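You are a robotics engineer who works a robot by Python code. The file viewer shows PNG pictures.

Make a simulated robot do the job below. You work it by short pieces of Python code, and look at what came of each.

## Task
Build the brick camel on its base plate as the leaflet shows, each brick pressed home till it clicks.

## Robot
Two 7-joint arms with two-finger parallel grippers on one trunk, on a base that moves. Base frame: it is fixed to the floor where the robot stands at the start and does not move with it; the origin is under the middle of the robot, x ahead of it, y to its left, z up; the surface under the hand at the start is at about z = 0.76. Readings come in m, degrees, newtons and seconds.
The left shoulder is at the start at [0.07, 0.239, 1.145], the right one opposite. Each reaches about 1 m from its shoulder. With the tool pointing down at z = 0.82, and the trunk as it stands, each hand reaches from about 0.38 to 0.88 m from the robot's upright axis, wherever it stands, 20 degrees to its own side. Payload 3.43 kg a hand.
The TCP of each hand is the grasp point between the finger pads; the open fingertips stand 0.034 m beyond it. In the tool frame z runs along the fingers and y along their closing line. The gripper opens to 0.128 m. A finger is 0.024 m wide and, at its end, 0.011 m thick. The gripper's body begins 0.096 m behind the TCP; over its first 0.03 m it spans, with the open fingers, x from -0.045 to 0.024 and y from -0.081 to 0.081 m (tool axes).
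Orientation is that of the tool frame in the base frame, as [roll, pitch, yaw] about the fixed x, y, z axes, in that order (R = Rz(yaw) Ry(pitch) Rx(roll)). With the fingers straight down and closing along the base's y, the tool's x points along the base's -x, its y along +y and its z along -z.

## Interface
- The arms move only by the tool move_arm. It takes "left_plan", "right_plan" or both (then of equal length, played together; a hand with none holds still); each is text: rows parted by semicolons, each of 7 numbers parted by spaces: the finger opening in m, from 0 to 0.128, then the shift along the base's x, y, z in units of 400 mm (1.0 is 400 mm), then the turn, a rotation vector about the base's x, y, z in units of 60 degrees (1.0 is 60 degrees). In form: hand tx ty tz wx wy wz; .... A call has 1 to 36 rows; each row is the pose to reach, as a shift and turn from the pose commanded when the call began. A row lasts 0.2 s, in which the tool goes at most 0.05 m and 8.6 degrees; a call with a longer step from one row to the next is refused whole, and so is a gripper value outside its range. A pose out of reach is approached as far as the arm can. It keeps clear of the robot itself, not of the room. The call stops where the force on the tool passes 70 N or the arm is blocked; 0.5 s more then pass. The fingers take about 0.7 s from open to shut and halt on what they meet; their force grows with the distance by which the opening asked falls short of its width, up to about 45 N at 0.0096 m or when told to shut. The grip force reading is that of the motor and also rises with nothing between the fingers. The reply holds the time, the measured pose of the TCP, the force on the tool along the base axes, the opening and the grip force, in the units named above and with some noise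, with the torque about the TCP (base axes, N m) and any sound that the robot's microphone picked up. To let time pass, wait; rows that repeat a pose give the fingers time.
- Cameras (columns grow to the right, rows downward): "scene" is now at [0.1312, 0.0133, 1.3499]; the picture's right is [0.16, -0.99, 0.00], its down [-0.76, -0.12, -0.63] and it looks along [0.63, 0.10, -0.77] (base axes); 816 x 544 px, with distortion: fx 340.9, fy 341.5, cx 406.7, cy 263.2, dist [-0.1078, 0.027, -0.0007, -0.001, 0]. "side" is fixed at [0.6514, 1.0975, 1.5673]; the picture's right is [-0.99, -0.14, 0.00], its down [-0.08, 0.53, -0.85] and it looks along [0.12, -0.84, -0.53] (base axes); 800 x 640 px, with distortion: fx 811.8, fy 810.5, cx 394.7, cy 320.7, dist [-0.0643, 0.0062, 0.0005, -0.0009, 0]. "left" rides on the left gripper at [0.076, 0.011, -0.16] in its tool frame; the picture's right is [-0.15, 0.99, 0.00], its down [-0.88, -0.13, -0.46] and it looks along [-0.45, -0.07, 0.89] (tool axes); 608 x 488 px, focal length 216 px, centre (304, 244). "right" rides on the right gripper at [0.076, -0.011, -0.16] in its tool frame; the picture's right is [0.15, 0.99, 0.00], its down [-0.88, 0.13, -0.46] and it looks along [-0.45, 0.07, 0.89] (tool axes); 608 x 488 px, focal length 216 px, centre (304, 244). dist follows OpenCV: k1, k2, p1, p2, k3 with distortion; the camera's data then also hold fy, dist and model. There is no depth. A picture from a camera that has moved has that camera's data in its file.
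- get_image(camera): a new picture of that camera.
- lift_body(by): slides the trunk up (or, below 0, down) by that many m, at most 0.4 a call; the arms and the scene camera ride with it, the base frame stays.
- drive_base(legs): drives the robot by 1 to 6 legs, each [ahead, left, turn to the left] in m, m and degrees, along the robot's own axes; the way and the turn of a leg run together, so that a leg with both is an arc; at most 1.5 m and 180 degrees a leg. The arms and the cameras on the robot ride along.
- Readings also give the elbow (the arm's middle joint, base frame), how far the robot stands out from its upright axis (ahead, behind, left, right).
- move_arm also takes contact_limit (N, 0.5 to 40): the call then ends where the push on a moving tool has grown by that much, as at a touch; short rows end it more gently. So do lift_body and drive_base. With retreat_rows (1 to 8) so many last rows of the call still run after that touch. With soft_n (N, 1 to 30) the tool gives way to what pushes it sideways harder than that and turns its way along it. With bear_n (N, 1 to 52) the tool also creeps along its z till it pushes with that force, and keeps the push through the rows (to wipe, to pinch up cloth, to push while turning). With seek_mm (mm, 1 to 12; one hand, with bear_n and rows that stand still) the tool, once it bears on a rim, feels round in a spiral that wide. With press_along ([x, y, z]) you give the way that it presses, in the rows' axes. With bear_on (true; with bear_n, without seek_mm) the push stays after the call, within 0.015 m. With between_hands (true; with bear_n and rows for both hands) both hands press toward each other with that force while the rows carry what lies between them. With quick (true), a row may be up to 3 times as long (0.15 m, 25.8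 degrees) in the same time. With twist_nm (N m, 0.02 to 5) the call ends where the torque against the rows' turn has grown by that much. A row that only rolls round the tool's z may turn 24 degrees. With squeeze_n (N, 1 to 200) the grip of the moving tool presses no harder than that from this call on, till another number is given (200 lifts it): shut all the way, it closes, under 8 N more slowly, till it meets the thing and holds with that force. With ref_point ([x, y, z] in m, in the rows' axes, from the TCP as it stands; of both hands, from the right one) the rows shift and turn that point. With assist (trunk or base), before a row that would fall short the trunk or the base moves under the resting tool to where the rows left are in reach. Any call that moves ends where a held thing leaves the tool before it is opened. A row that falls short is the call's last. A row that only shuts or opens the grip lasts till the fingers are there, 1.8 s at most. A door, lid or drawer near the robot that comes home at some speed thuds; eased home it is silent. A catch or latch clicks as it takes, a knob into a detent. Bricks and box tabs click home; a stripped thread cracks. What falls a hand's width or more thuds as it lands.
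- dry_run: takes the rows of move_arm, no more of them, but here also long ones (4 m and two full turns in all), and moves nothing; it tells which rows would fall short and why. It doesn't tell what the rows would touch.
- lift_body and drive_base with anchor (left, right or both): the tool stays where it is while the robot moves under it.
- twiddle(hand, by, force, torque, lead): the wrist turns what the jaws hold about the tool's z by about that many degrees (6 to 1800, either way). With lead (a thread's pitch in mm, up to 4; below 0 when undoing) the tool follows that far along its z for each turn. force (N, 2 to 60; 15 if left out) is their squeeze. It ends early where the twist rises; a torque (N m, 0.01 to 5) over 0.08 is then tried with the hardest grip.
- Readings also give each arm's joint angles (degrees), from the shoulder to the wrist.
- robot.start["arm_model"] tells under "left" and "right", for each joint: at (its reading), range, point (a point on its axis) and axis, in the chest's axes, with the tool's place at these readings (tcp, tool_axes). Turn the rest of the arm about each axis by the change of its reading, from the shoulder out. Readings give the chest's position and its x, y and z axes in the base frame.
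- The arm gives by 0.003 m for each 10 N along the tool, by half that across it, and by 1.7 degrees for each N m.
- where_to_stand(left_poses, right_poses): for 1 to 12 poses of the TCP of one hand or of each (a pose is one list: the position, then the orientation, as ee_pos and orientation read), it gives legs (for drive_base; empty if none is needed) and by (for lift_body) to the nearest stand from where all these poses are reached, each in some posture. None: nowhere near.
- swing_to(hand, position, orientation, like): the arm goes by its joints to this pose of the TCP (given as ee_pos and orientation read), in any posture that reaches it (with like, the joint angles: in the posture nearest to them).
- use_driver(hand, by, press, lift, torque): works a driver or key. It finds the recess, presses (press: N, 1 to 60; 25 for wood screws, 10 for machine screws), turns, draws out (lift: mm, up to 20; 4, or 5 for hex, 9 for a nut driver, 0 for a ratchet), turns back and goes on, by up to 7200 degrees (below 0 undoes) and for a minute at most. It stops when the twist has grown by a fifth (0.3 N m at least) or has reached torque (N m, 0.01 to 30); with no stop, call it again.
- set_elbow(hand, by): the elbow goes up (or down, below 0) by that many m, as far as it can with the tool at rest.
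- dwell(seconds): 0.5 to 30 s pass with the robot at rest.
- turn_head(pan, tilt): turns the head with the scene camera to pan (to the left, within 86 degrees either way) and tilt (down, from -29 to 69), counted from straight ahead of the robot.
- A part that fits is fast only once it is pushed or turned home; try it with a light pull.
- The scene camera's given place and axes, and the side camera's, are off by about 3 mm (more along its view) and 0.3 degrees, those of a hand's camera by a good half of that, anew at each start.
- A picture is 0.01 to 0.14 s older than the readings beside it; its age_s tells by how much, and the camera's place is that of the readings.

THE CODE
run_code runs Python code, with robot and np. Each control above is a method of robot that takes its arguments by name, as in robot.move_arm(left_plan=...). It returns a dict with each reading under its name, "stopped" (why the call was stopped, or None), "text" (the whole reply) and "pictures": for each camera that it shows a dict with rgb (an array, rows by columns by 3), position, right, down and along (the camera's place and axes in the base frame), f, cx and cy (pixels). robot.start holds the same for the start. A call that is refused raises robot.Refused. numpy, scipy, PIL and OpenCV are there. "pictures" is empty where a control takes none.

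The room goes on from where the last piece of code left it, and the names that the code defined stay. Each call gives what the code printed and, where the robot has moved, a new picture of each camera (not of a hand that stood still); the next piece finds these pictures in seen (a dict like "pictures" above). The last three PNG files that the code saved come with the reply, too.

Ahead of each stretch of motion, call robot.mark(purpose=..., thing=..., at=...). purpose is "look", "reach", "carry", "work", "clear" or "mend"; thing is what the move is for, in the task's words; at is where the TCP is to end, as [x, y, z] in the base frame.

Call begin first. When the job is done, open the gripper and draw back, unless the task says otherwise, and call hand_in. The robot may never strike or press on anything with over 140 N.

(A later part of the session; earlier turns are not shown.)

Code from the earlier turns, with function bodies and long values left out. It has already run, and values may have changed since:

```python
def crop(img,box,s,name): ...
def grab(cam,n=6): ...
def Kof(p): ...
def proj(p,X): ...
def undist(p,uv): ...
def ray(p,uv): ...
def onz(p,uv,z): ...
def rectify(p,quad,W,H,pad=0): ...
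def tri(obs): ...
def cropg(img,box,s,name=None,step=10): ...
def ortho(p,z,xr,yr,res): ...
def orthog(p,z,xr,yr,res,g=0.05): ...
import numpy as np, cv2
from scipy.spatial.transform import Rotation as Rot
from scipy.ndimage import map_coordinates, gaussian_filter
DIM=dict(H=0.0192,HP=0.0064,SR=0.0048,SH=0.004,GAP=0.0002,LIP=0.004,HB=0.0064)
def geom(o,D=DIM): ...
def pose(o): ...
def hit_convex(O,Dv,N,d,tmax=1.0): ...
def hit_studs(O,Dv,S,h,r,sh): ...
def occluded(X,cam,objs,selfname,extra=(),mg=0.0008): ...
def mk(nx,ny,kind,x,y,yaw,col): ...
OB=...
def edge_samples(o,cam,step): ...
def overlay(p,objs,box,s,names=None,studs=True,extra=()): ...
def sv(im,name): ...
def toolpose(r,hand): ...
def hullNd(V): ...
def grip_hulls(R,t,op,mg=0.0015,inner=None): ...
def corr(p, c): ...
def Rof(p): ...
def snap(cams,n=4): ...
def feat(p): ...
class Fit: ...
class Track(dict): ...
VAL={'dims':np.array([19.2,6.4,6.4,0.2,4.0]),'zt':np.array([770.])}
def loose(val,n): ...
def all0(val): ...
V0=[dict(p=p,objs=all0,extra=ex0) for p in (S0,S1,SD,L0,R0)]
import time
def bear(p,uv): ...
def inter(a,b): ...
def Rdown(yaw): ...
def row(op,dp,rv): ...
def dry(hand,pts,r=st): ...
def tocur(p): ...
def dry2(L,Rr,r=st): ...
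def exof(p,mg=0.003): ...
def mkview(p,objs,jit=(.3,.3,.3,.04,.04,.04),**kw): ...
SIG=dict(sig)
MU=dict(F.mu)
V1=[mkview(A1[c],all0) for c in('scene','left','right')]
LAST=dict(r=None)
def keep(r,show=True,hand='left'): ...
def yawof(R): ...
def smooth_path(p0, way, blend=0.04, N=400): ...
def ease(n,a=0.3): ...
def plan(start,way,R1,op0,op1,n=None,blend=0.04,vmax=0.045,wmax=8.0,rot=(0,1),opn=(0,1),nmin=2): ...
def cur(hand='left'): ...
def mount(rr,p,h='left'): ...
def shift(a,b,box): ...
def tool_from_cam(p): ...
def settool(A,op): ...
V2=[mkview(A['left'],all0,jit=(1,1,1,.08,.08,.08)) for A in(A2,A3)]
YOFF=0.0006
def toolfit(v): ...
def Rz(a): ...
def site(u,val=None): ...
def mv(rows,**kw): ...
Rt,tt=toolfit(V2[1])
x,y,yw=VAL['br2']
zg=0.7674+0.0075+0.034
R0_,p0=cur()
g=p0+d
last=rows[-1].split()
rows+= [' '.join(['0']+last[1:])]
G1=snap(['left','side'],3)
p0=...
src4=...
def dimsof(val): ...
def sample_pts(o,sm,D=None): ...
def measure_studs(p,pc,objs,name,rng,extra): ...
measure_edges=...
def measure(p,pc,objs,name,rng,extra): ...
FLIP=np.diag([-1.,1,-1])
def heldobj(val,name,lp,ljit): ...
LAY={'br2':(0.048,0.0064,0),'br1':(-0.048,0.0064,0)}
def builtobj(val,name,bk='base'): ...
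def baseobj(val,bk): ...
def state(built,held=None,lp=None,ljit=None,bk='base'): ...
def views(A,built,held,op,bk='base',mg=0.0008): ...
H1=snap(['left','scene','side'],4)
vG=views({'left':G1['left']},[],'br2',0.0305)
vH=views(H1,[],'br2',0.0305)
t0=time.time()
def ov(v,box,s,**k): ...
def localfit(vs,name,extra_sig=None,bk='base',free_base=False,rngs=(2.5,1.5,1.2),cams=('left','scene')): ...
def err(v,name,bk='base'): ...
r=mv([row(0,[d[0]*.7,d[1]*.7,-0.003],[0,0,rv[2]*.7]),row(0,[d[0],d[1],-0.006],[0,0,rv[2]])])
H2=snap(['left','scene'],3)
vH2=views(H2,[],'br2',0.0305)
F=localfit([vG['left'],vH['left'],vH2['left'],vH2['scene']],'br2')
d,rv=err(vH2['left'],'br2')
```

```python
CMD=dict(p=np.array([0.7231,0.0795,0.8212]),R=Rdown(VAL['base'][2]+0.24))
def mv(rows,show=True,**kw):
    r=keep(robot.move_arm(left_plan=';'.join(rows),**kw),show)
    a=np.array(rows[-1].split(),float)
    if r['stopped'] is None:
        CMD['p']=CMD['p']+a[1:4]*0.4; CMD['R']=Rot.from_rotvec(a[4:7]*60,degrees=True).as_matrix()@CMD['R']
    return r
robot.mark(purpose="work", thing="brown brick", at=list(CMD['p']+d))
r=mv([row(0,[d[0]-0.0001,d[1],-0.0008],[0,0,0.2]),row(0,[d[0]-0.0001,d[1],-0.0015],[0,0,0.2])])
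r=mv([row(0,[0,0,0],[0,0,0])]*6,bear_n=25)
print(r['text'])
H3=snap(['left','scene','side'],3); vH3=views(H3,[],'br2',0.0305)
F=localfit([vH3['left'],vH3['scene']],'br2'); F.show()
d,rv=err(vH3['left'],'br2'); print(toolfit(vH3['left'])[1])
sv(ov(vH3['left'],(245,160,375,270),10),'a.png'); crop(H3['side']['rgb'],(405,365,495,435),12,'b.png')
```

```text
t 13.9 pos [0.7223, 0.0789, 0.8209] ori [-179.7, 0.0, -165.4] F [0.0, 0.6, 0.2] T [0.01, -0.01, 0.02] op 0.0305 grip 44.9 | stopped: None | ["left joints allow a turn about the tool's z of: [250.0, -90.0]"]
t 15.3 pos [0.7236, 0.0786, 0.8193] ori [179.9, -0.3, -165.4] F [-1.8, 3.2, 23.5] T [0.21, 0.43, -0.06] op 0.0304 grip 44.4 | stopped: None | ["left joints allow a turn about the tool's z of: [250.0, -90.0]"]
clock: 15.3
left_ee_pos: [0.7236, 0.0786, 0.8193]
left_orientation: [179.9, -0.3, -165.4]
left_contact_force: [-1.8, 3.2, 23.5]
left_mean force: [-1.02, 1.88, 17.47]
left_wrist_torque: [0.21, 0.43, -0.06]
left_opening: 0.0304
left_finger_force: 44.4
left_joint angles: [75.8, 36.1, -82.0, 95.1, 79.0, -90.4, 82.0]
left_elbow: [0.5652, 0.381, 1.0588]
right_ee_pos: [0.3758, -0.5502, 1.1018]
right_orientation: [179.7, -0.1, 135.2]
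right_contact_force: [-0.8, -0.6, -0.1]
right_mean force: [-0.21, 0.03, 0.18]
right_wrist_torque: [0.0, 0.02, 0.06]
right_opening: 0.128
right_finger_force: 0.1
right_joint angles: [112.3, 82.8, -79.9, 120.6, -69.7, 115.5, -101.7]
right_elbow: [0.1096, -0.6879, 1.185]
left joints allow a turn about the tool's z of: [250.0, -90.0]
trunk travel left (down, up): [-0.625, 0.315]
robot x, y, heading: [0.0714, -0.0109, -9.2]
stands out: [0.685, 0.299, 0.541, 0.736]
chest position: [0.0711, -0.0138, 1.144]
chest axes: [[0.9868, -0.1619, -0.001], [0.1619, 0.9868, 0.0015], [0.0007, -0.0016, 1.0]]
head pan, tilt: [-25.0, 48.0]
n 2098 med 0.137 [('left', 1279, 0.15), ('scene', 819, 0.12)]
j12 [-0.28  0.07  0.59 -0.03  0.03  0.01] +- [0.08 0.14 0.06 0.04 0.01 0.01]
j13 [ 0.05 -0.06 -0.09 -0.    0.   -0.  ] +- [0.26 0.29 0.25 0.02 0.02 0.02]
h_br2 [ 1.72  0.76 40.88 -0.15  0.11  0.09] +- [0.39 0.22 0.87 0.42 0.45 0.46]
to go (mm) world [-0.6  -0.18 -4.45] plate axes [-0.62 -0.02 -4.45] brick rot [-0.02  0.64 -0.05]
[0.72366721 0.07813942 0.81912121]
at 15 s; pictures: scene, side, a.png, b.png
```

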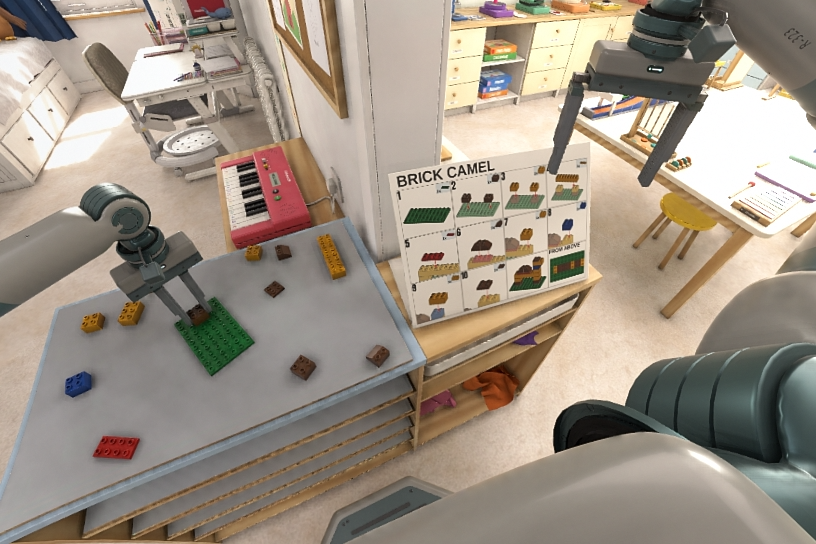

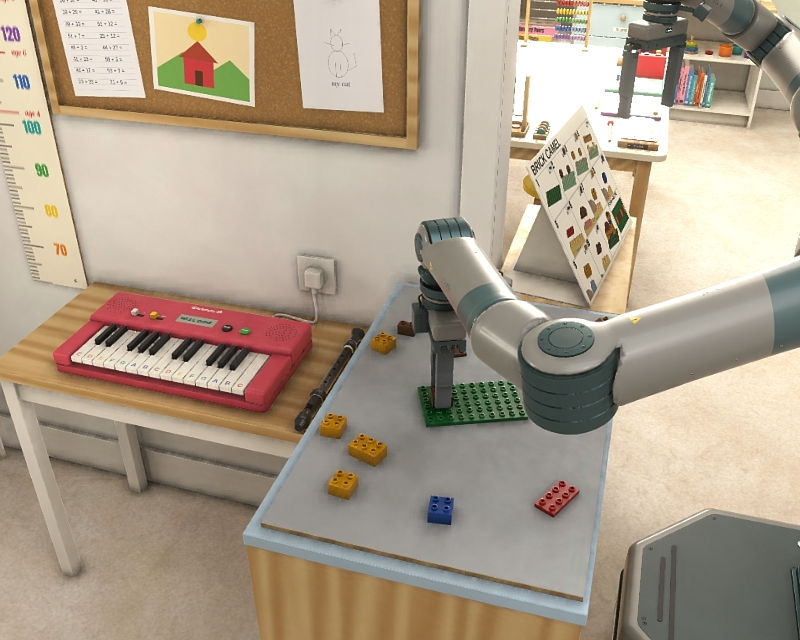

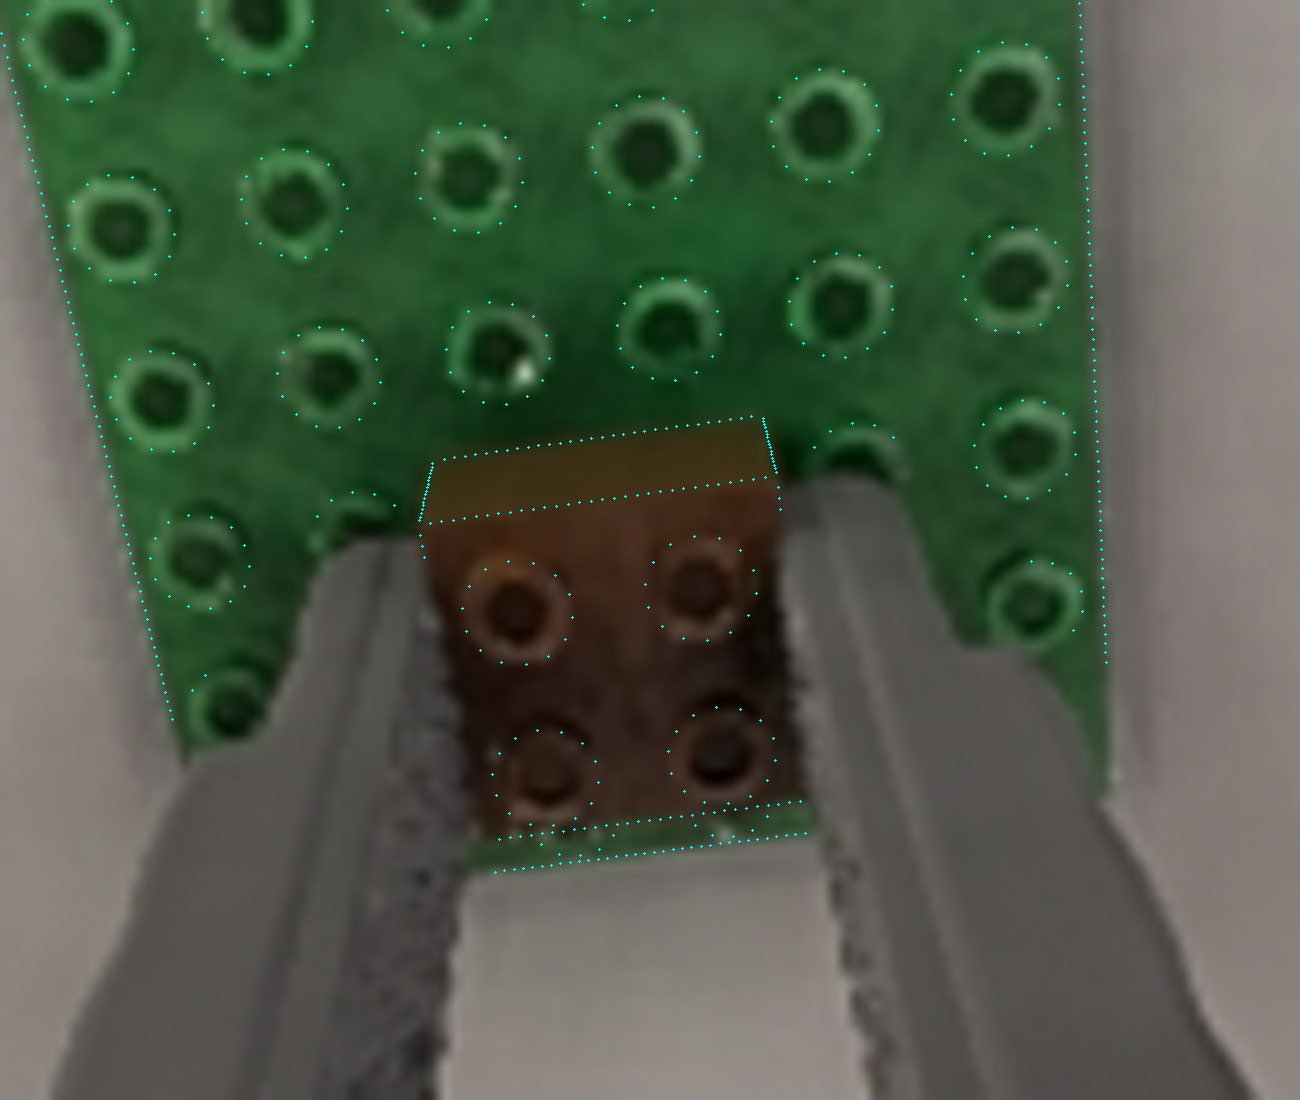

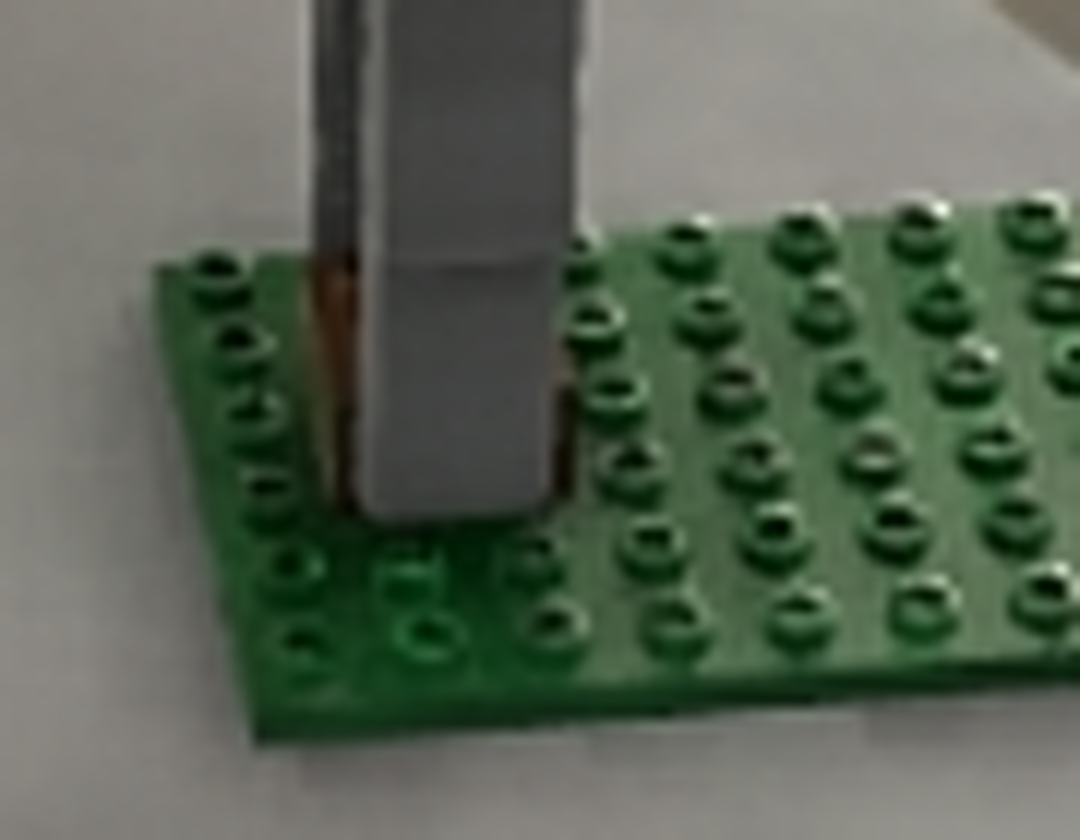

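```python
ax=Rz(VAL['base'][2])[:,0]; ay=Rz(VAL['base'][2])[:,1]
robot.mark(purpose="work", thing="brown brick", at=[0.7226,0.0780,0.815])
r=mv([row(0,-ax*s*1e-3,[0,0,0]) for s in (0,0.3,0.6,0.9,0.9)],bear_n=6)
H4=snap(['left'],3); vH4=views(H4,[],'br2',0.0305)
F=localfit([vH4['left']],'br2'); 
d,rv=err(vH4['left'],'br2'); print(toolfit(vH4['left'])[1], r['chest position'])
```

```text
t 16.5 pos [0.7232, 0.0787, 0.8195] ori [-179.7, -0.1, -165.4] F [0.4, 0.2, 5.4] T [0.1, 0.0, 0.01] op 0.0304 grip 44.5 | stopped: None | ["left joints allow a turn about the tool's z of: [250.0, -90.0]"]
n 1282 med 0.146 [('left', 1282, 0.15)]
to go (mm) world [-0.6  -0.17 -4.52] plate axes [-0.62 -0.01 -4.52] brick rot [-0.34  0.29  0.01]
[0.72334755 0.078298   0.81926533] [0.0744, -0.0137, 1.145]
at 17 s; pictures: scene, side
```

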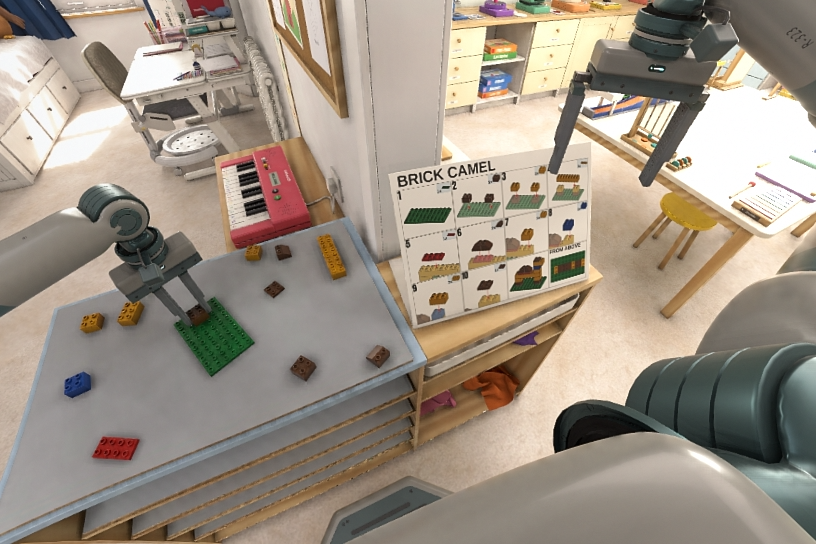

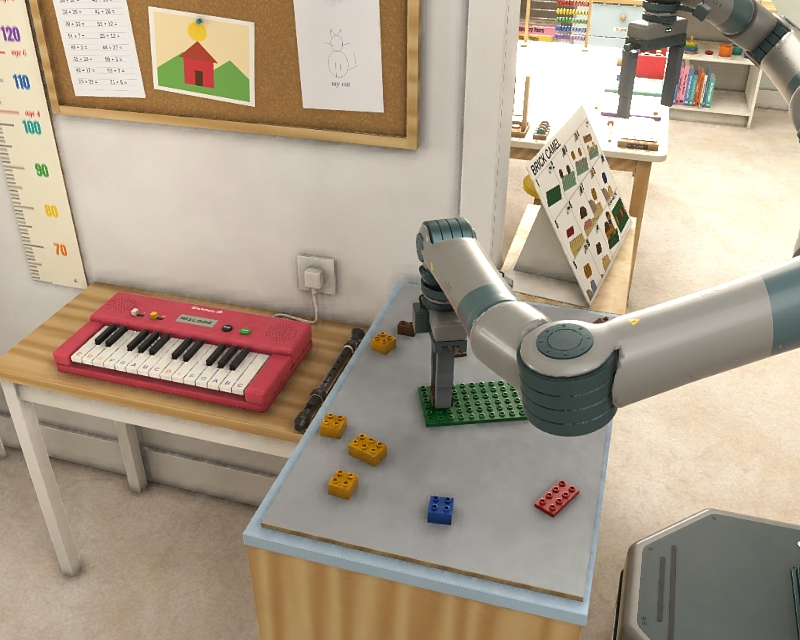

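```python
robot.mark(purpose="work", thing="brown brick", at=[0.7226,0.0780,0.815])
r=mv([row(0,[0,0,0],[0,0,0])]*3,bear_n=30,seek_mm=2.5)
H5=snap(['left','scene','side'],3); vH5=views(H5,[],'br2',0.0305)
F=localfit([vH5['left'],vH5['scene']],'br2',free_base=True); F.show()
d,rv=err(vH5['left'],'br2'); print(toolfit(vH5['left'])[1], r['chest position'])
sv(ov(vH5['left'],(245,160,375,270),10),'a.png'); crop(H5['side']['rgb'],(405,365,495,435),12,'b.png')
```

```text
t 20.5 pos [0.7237, 0.0768, 0.8166] ori [179.9, 0.4, -165.2] F [-1.4, 1.0, 5.5] T [0.01, -0.05, 0.0] op 0.0304 grip 44.8 | stopped: stopped in row 3 (left hand): it sank and bears again, or is held from two sides; the commanded pose is now the measured one | ["left joints allow a turn about the tool's z of: [250.0, -90.0]", 'the left tool went since the first touch: [0.0, -0.0009, -0.0042]', 'heard: click', 'stopped in row 3 (left hand): it sank and bears again, or is held from two sides; the commanded pose is now the measured one']
n 2057 med 0.136 [('left', 1239, 0.15), ('scene', 818, 0.12)]
j15 [-0.53  0.04  0.2  -0.07  0.03  0.03] +- [0.15 0.15 0.06 0.04 0.02 0.01]
j16 [ 0.17 -0.05 -0.2  -0.   -0.   -0.  ] +- [0.26 0.29 0.25 0.02 0.02 0.02]
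h_br2 [ 1.38  0.51 41.32 -0.07  0.03 -0.01] +- [0.45 0.23 0.96 0.43 0.46 0.48]
base [675.51  65.35  14.17] +- [0.05 0.08 0.04]
to go (mm) world [-0.13  0.08  0.05] plate axes [-0.11  0.1   0.05] brick rot [ 0.03 -0.24  0.52]
[0.72331499 0.07738676 0.81508932] [0.0747, -0.0137, 1.1445]
at 21 s; pictures: scene, left, side, a.png, b.png
```

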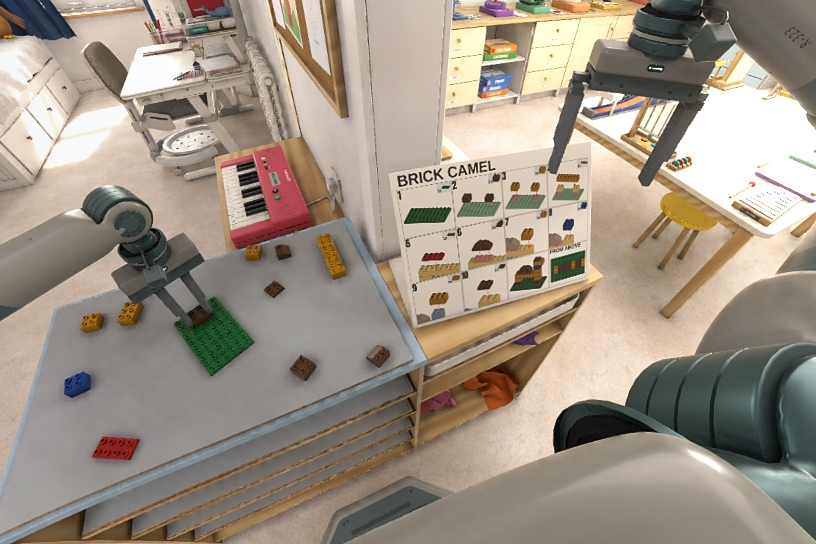

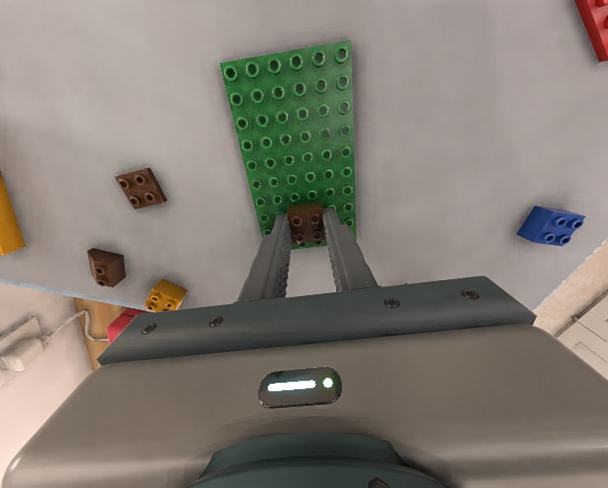

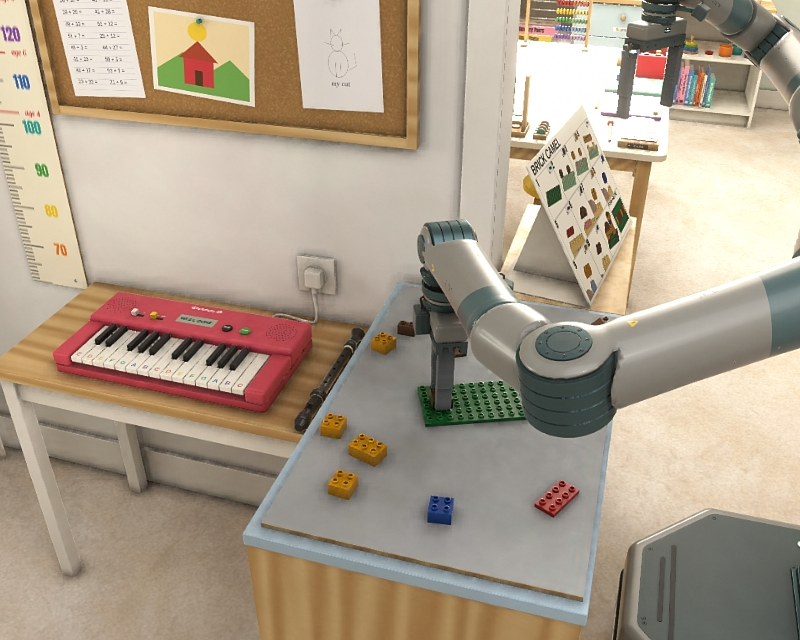

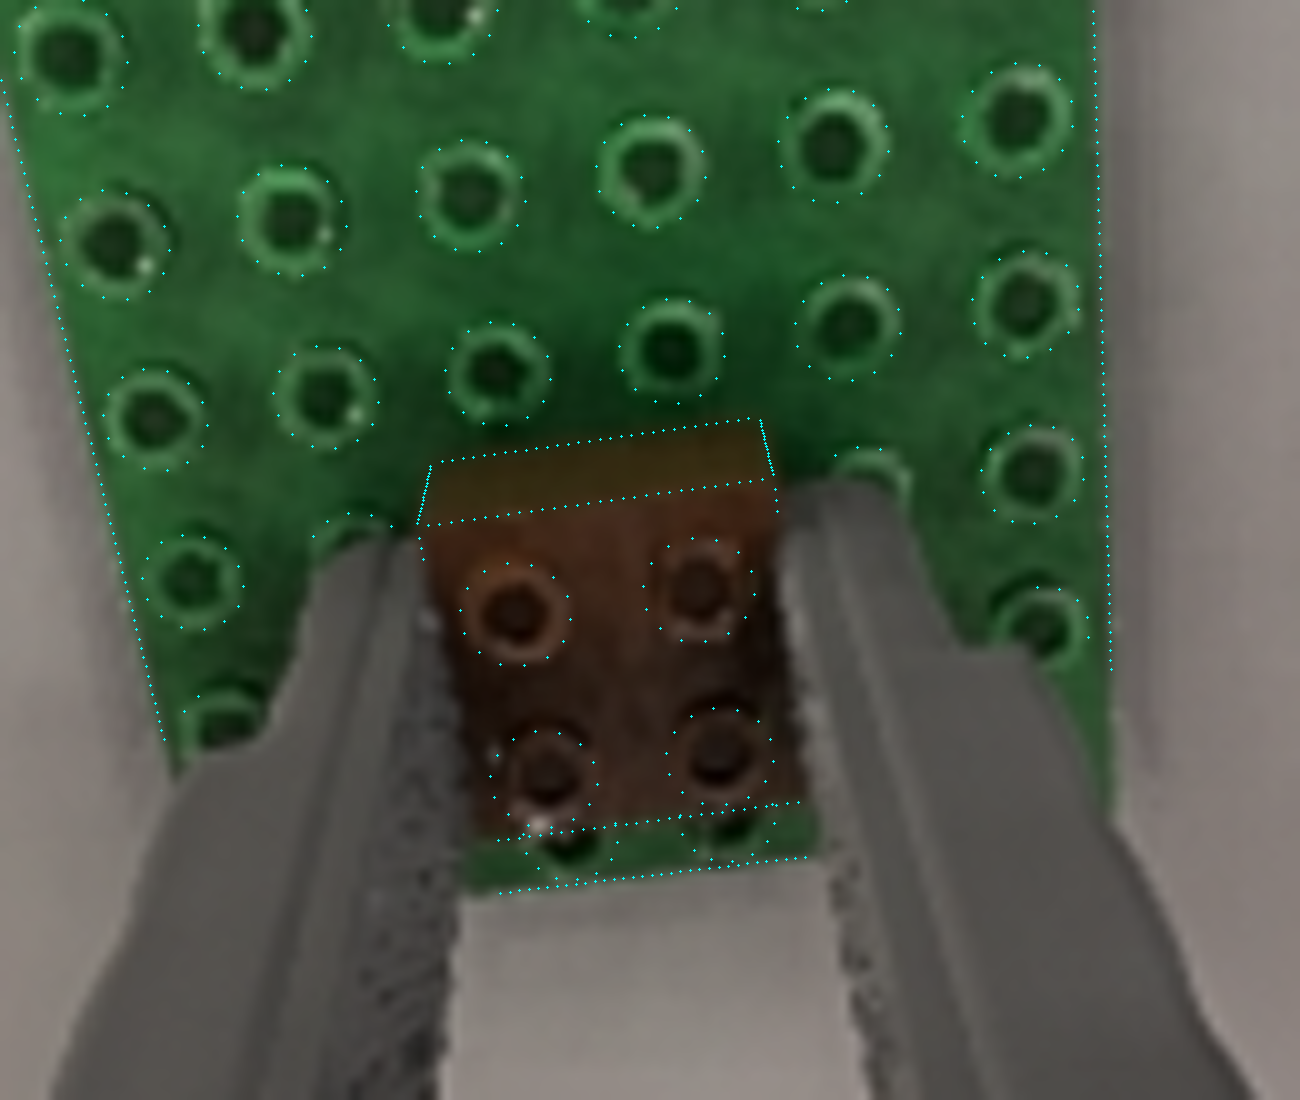

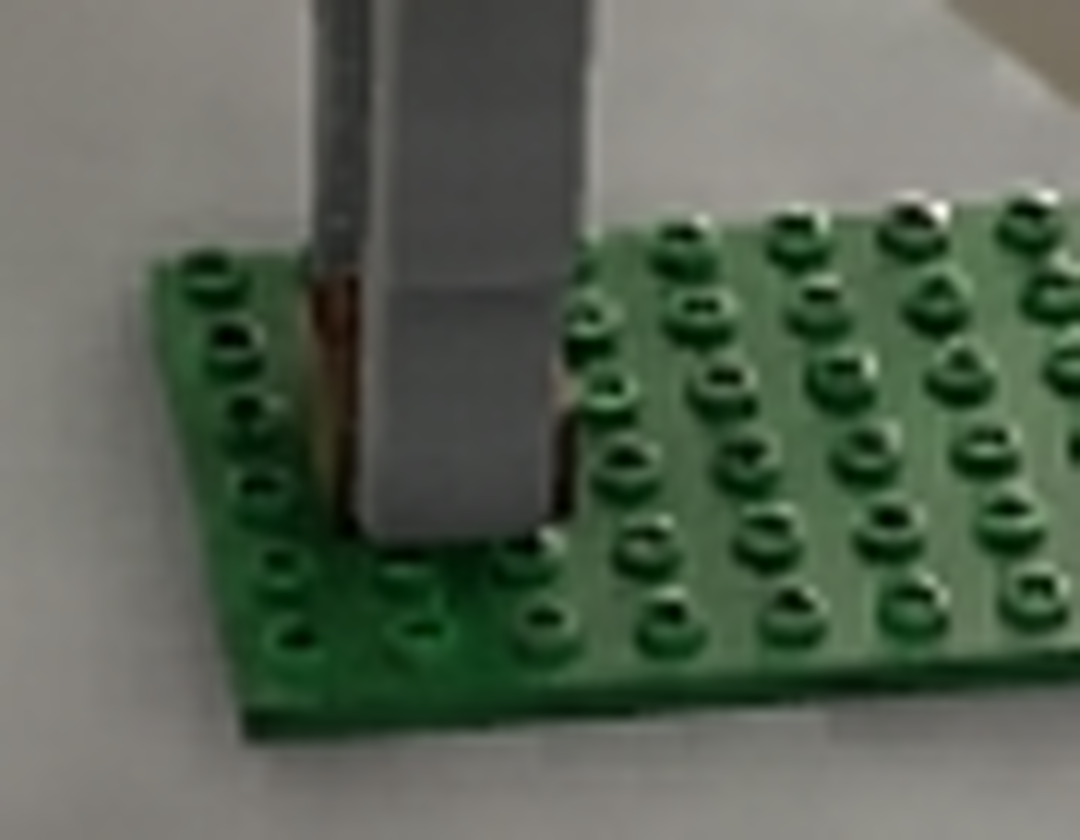

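```python
src5=r'''
HB_,H_,HP_=0.0064,0.0192,0.0064
LAY.update({'oB':(0.048,HB_+H_,0),'oC':(-0.048,HB_+H_,0),'body':(0,HB_+2*H_,0),'red':(-0.016,HB_+3*H_,0),
 'slB':(0.0,HB_+3*H_+HP_,0),'slA':(-0.032,HB_+3*H_+HP_,180),'oA':(0.048,HB_+3*H_,0),'blue':(0.048,HB_+4*H_,0),'head':(0.056,HB_+5*H_,0),'cap':(0.048,HB_+6*H_,0)})
def boxpts(a,b,z0,z1,s=0.004):
    xs=np.linspace(-a,a,max(2,int(2*a/s)+1)); ys=np.linspace(-b,b,max(2,int(2*b/s)+1)); zs=np.linspace(z0,z1,max(2,int((z1-z0)/s/2)+1))
    return np.array(np.meshgrid(xs,ys,zs)).reshape(3,-1).T
def clearance(rows,built,held=None,hoff=None,skip=(),op0=0.05):
    objs=state(built)(VAL); res=[]; prev=np.r_[op0,np.zeros(6)]
    for rw in rows:
        a1=np.array(rw.split(),float); best=(9,'')
        for f in(0.25,0.5,0.75,1):
            a=prev+(a1-prev)*f
            R=Rot.from_rotvec(a[4:7]*60,degrees=True).as_matrix()@CMD['R']; t=CMD['p']+a[1:4]*0.4; op=max(a[0],0.032)
            fp=np.r_[boxpts(0.012,0.0055,0,0.034)+[0,op/2+0.0055,0],boxpts(0.012,0.0055,0,0.034)-[0,op/2+0.0055,0],boxpts(0.014,0.011,-0.096,0,0.007)+[0,op/2+0.011,0],boxpts(0.014,0.011,-0.096,0,0.007)-[0,op/2+0.011,0],boxpts(0.04,0.081,-0.1,-0.096,0.01)]
            if held: fp=np.r_[fp,boxpts(OB[held]['nx']*0.008,0.016,hoff[2]-0.01,hoff[2])+[hoff[0],0,0]]
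            X=fp@R.T+t
            for n,o in objs.items():
                if n==held or n in skip: continue
                Ro,to=pose(o); g=geom(o); hh=(g['h']+0.0045)/2
                q=np.abs((X-to)@Ro-[0,0,hh])-[o['nx']*0.008,o['ny']*0.008,hh]
                dd=(np.linalg.norm(np.maximum(q,0),axis=1)+np.minimum(q.max(1),0)).min()
                if dd<best[0]: best=(dd,n)
        res.append('%s:%.0f'%(best[1],best[0]*1e3)); prev=a1
    return ' '.join(res)
def cmd(): return CMD['R'],CMD['p']
def resync(r=None,v=None):
    R,p=toolpose(r or LAST['r'],'left'); CMD['p']=p.copy(); CMD['R']=R
    if v is not None:
        Rt,tt=toolfit(v); CMD['p']=(p+tt)/2
def shut(rows): return rows+[' '.join(['0']+rows[-1].split()[1:])]
def release(thing,op=0.05):
    robot.mark(purpose="clear", thing=thing, at=list(CMD['p']))
    return mv([row(op,[0,0,0],[0,0,0])])
def pick_rows(name,yaw,tip,ztr,op0=0.05,op=0.052,xoff=0.0,zapp=None):
    x,y=VAL[name][:2]*1e-3; g=np.array([x,y,VAL['zt'][0]*1e-3+tip+0.034])+Rz(yaw)[:,0]*xoff
    p0=CMD['p']; zapp=zapp or 0.875
    way=[np.r_[p0[:2],ztr],np.r_[g[:2],zapp],g]
    rows=plan(cmd(),way,Rdown(yaw),op0,op,blend=[0.025,0.035],vmax=0.042,rot=(0.15,0.75),opn=(0.1,0.5))
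    return rows,g
def seat_tcp(name,hoff):
    t=builtobj(VAL,name); return t['p']-Rdown(VAL['base'][2])@hoff
def carry_rows(name,hoff,ztr,hover=0.012,zlift=None):
    h=seat_tcp(name,hoff)+[0,0,hover]; p0=CMD['p']
    way=[np.r_[p0[:2],zlift or ztr],np.r_[h[:2],ztr],h]
    return plan(cmd(),way,Rdown(VAL['base'][2]),0,0,blend=[0.035,0.025],vmax=0.04,rot=(0.12,0.75)),h
'''
open('bm5.py','w').write(src5); exec(src5)
BUILT=['br2']; resync(v=vH5['left']); print(CMD)
release("brown brick")
rows,g=pick_rows('br1',VAL['br1'][2],0.0075,0.875)
print(len(rows),clearance(rows,BUILT)); print(robot.dry_run(left_plan=';'.join(rows))['text'])
robot.mark(purpose="reach", thing="second brown brick", at=list(g))
r=mv(shut(rows)); print(g)
G=snap(['left','side'],3)
hoff=np.array([0.0,0,0.0415])
if 0.027<r['left_opening']<0.034 and not r['stopped']:
    rows,h=carry_rows('br1',hoff,0.86); print(len(rows),clearance(rows,BUILT,'br1',hoff))
    robot.mark(purpose="carry", thing="second brown brick", at=list(h))
    r=mv(rows); print(h)
```

```text
{'p': array([0.72350749, 0.07709338, 0.81584466]), 'R': array([[-0.96679983, -0.25545715,  0.0063038 ],
       [-0.25543953,  0.9668188 ,  0.00347075],
       [-0.00698126,  0.00174529, -0.99997411]])}
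t 21.6 pos [0.7224, 0.0763, 0.8163] ori [179.7, 0.4, -165.2] F [0.5, 1.4, 0.0] T [0.03, 0.02, -0.02] op 0.0505 grip 0.1 | stopped: None | ["left joints allow a turn about the tool's z of: [250.0, -90.0]"]
12 base:6 br2:9 br2:21 br2:41 br2:52 base:63 base:63 br1:53 br1:41 br1:15 br1:10 br1:10
every row is in reach
t 25.2 pos [0.5026, -0.0587, 0.8084] ori [179.9, -0.2, -151.9] F [0.1, -0.2, -0.5] T [-0.02, 0.01, 0.01] op 0.0302 grip 44.8 | stopped: None | ["left joints allow a turn about the tool's z of: [310.0, -40.0]"]
[ 0.50392727 -0.05954894  0.808909  ]
9 slB:82 slB:87 base:91 base:63 base:44 base:41 base:36 base:17 base:8
t 27.5 pos [0.6291, 0.0531, 0.829] ori [-180.0, 0.0, -165.8] F [0.5, 0.6, 0.4] T [0.01, 0.02, 0.0] op 0.0302 grip 44.9 | stopped: None | ["left joints allow a turn about the tool's z of: [270.0, -80.0]"]
[0.62897203 0.05360786 0.827309  ]
at 27 s; pictures: scene, left, side
```

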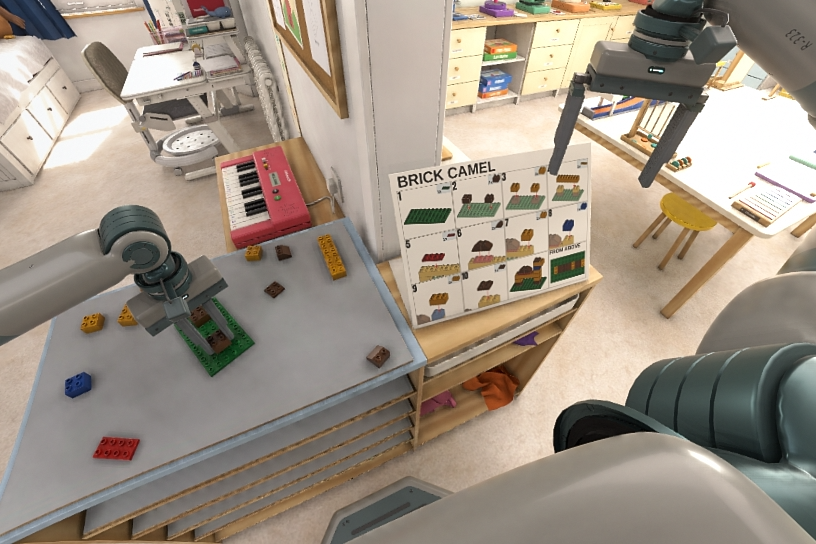

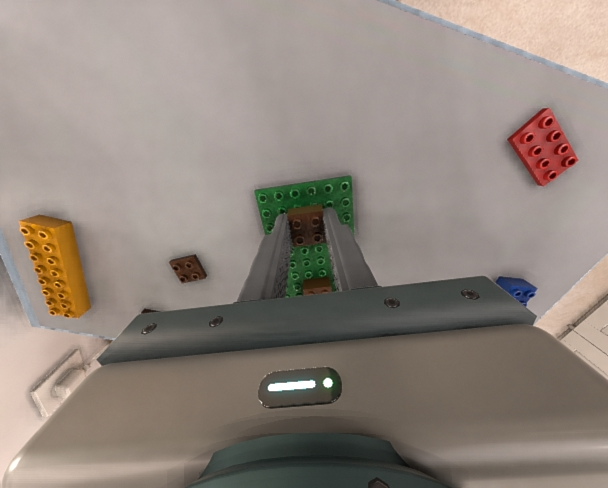

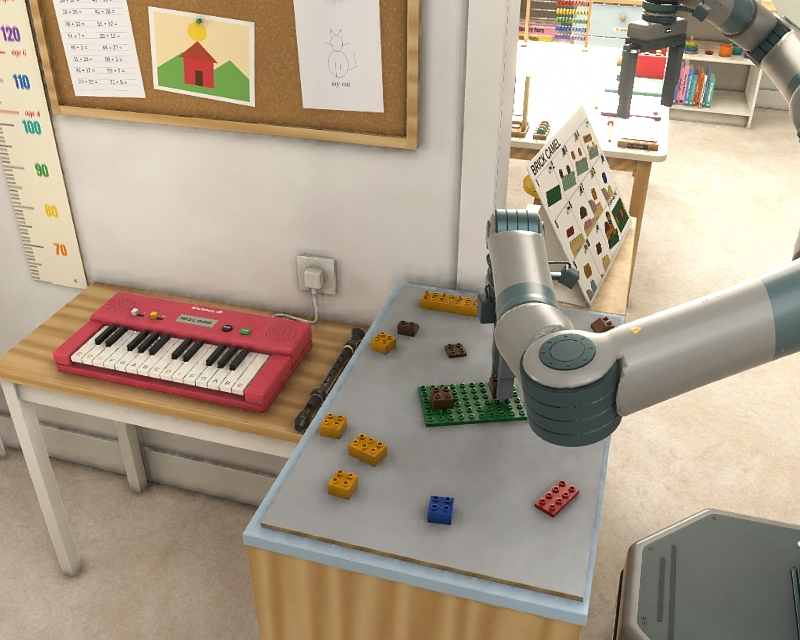

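```python
def newheld(name,hz,hx=0.0,yaw=0.0,sz=0.6):
    VAL['h_'+name]=np.array([hx,0.6,hz,yaw,0,0.]); MU['h_'+name]=VAL['h_'+name].copy(); SIG['h_'+name]=[3,.5,sz,.4,.5,.3]
HV={}
def look(name,free_base=True,cams=('left','scene'),rngs=(3,2,1.5,1.2),n=3,fresh=False):
    A=snap(list(cams),n); vs=views(A,BUILT,name,LAST['r']['left_opening'])
    if 'side' in vs: vs['side']['use']=['base']+BUILT
    F=localfit(list(vs.values()),name,free_base=free_base,rngs=rngs); F.show(['base','h_'+name] if free_base else ['h_'+name])
    d,rv=err(vs['left'],name); tt=toolfit(vs['left'])[1]
    print('tool by vision',tt.round(4),'CMD-vision',((CMD['p']-tt)*1e3).round(2),'read-vision',((cur()[1]-tt)*1e3).round(2),'yaw cmd-vis',round(yawof(CMD['R'])-yawof(toolfit(vs['left'])[0]),2))
    HV[name]=vs
    return d,rv,vs
newheld('br1',41.2)
d,rv,vs=look('br1')
sv(ov(vs['left'],(245,160,375,300),9),'a.png')
```

```text
n 1595 med 0.143 [('left', 912, 0.16), ('scene', 683, 0.12)]
base [674.49  65.58  14.2 ] +- [0.08 0.11 0.08]
h_br1 [-1.1   0.63 40.86 -0.05  0.13  0.02] +- [0.3  0.18 0.53 0.35 0.45 0.29]
to go (mm) world [ -2.69  -0.71 -13.37] plate axes [ -2.78  -0.03 -13.37] brick rot [-0.    0.12 -0.21]
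tool by vision [0.6296 0.0542 0.828 ] CMD-vision [-0.6  -0.63 -0.73] read-vision [-0.48 -1.14  0.96] yaw cmd-vis 0.13
at 27 s; pictures: a.png
```

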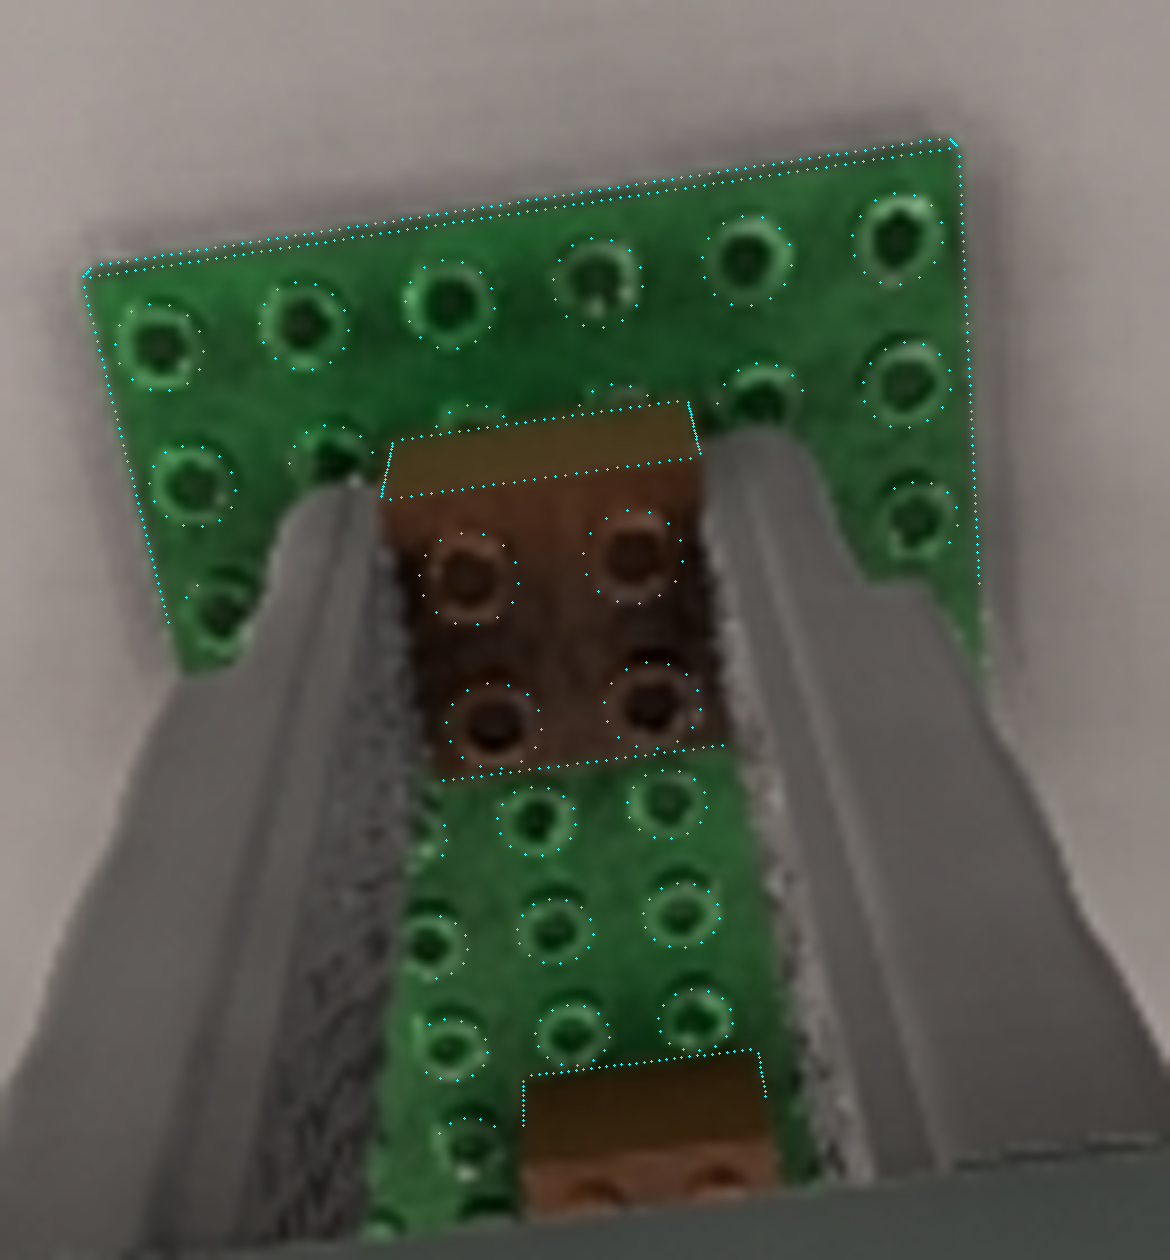

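```python
def lower(name,thing,d,rv,vs,gap=0.0015,k=0.5):
    lag=CMD['p']-toolfit(vs['left'])[1]
    dd=d+[0,0,0.0044+gap]-k*lag
    robot.mark(purpose="carry", thing=thing, at=list(CMD['p']+dd))
    w=np.array([0,0,rv[2]])
    return mv([row(0,dd*[.8,.8,.5],w*.8),row(0,dd*[1,1,.9],w),row(0,dd,w)])
r=lower('br1',"second brown brick",d,rv,vs)
d,rv,vs=look('br1')
```

```text
t 28.4 pos [0.6253, 0.0534, 0.8198] ori [-180.0, -0.1, -165.8] F [-0.2, -0.5, -0.3] T [0.02, 0.0, 0.0] op 0.0302 grip 44.9 | stopped: None | ["left joints allow a turn about the tool's z of: [270.0, -70.0]"]
n 1529 med 0.137 [('left', 840, 0.14), ('scene', 689, 0.14)]
base [674.51  65.6   14.18] +- [0.08 0.12 0.08]
h_br1 [-1.11  0.48 40.96 -0.01  0.15  0.01] +- [0.3  0.17 0.55 0.35 0.45 0.29]
to go (mm) world [ 0.8  -0.76 -4.14] plate axes [ 0.59 -0.93 -4.14] brick rot [-0.    0.16 -0.13]
tool by vision [0.6261 0.0545 0.8189] CMD-vision [ 0.51 -1.25  1.3 ] read-vision [-0.78 -1.06  0.89] yaw cmd-vis 0.32
at 28 s; pictures: scene, left, side
```

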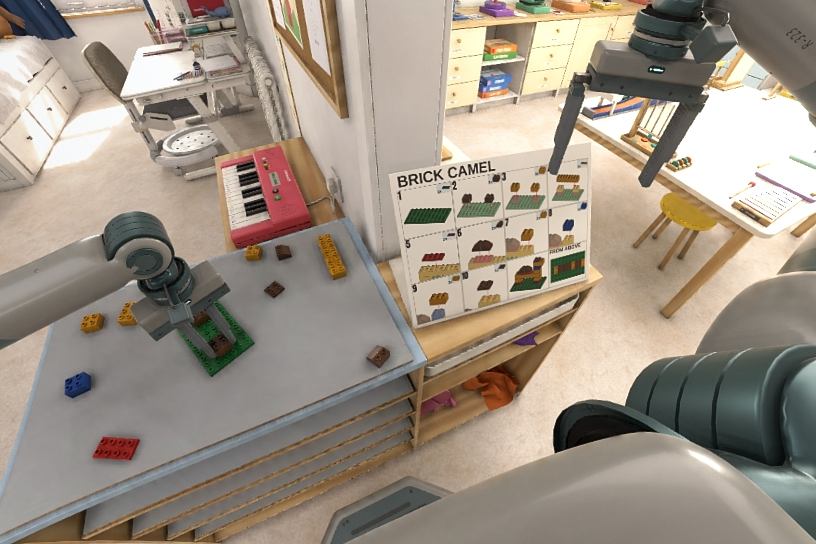

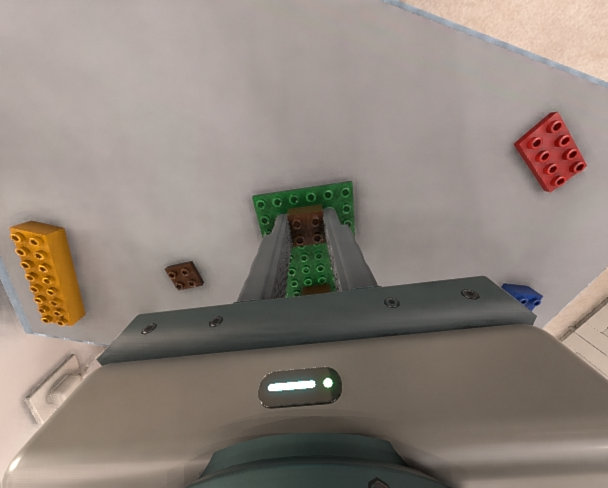

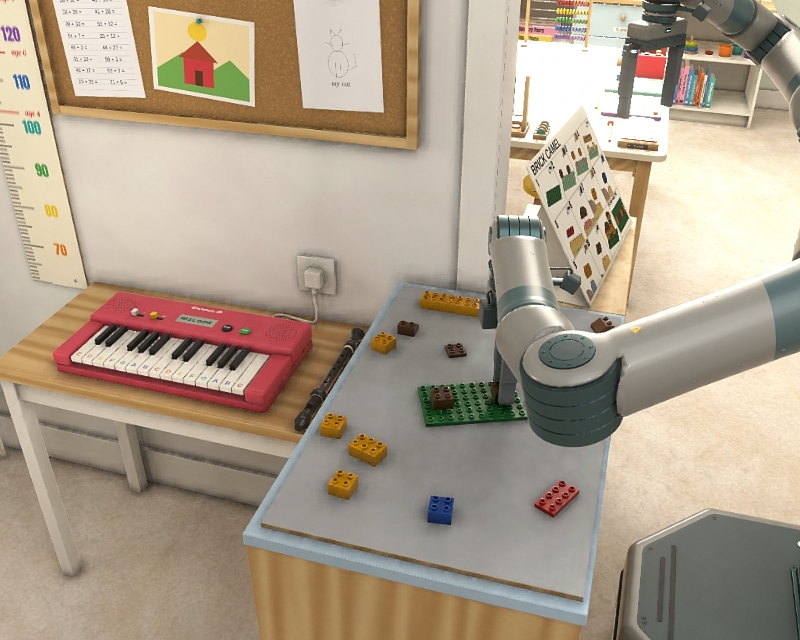

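```python
def press(name,thing,d,bear=30,seek=2.5,dz=0.0):
    robot.mark(purpose="work", thing=thing, at=list(CMD['p']+d))
    if np.hypot(d[0],d[1])>0.0005: mv([row(0,[d[0],d[1],dz],[0,0,0])])
    r=mv([row(0,[0,0,0],[0,0,0])]*3,bear_n=bear,seek_mm=seek)
    d,rv,vs=look(name,cams=('left','scene'))
    resync(v=vs['left'])
    return r,d,rv,vs
r,d,rv,vs=press('br1',"second brown brick",d,dz=0.0003)
```

```text
t 29.0 pos [0.627, 0.0538, 0.8203] ori [-180.0, -0.1, -165.8] F [0.1, 0.6, -1.0] T [-0.03, -0.02, -0.04] op 0.0302 grip 44.7 | stopped: None | ["left joints allow a turn about the tool's z of: [270.0, -70.0]"]
t 35.2 pos [0.6294, 0.052, 0.8141] ori [-179.8, 0.0, -165.5] F [-1.8, -0.2, 3.2] T [-0.03, 0.1, -0.02] op 0.0302 grip 44.7 | stopped: stopped in row 3 (left hand): it sank and bears again, or is held from two sides; the commanded pose is now the measured one | ["left joints allow a turn about the tool's z of: [270.0, -80.0]", 'the left tool went since the first touch: [0.0021, -0.0016, -0.0041]', 'heard: click', 'stopped in row 3 (left hand): it sank and bears again, or is held from two sides; the commanded pose is now the measured one']
n 1512 med 0.131 [('left', 835, 0.14), ('scene', 677, 0.13)]
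base [675.73  63.3   14.23] +- [0.08 0.12 0.09]
h_br1 [-1.32  0.55 41.12 -0.02 -0.03  0.  ] +- [0.36 0.15 0.56 0.35 0.48 0.29]
to go (mm) world [-0.54 -0.06  1.44] plate axes [-0.54  0.08  1.44] brick rot [-0.12  0.13  0.07]
tool by vision [0.6285 0.0514 0.8135] CMD-vision [-1.16  1.06  7.02] read-vision [0.86 0.61 0.61] yaw cmd-vis 0.06
at 35 s; pictures: scene, left, side
```

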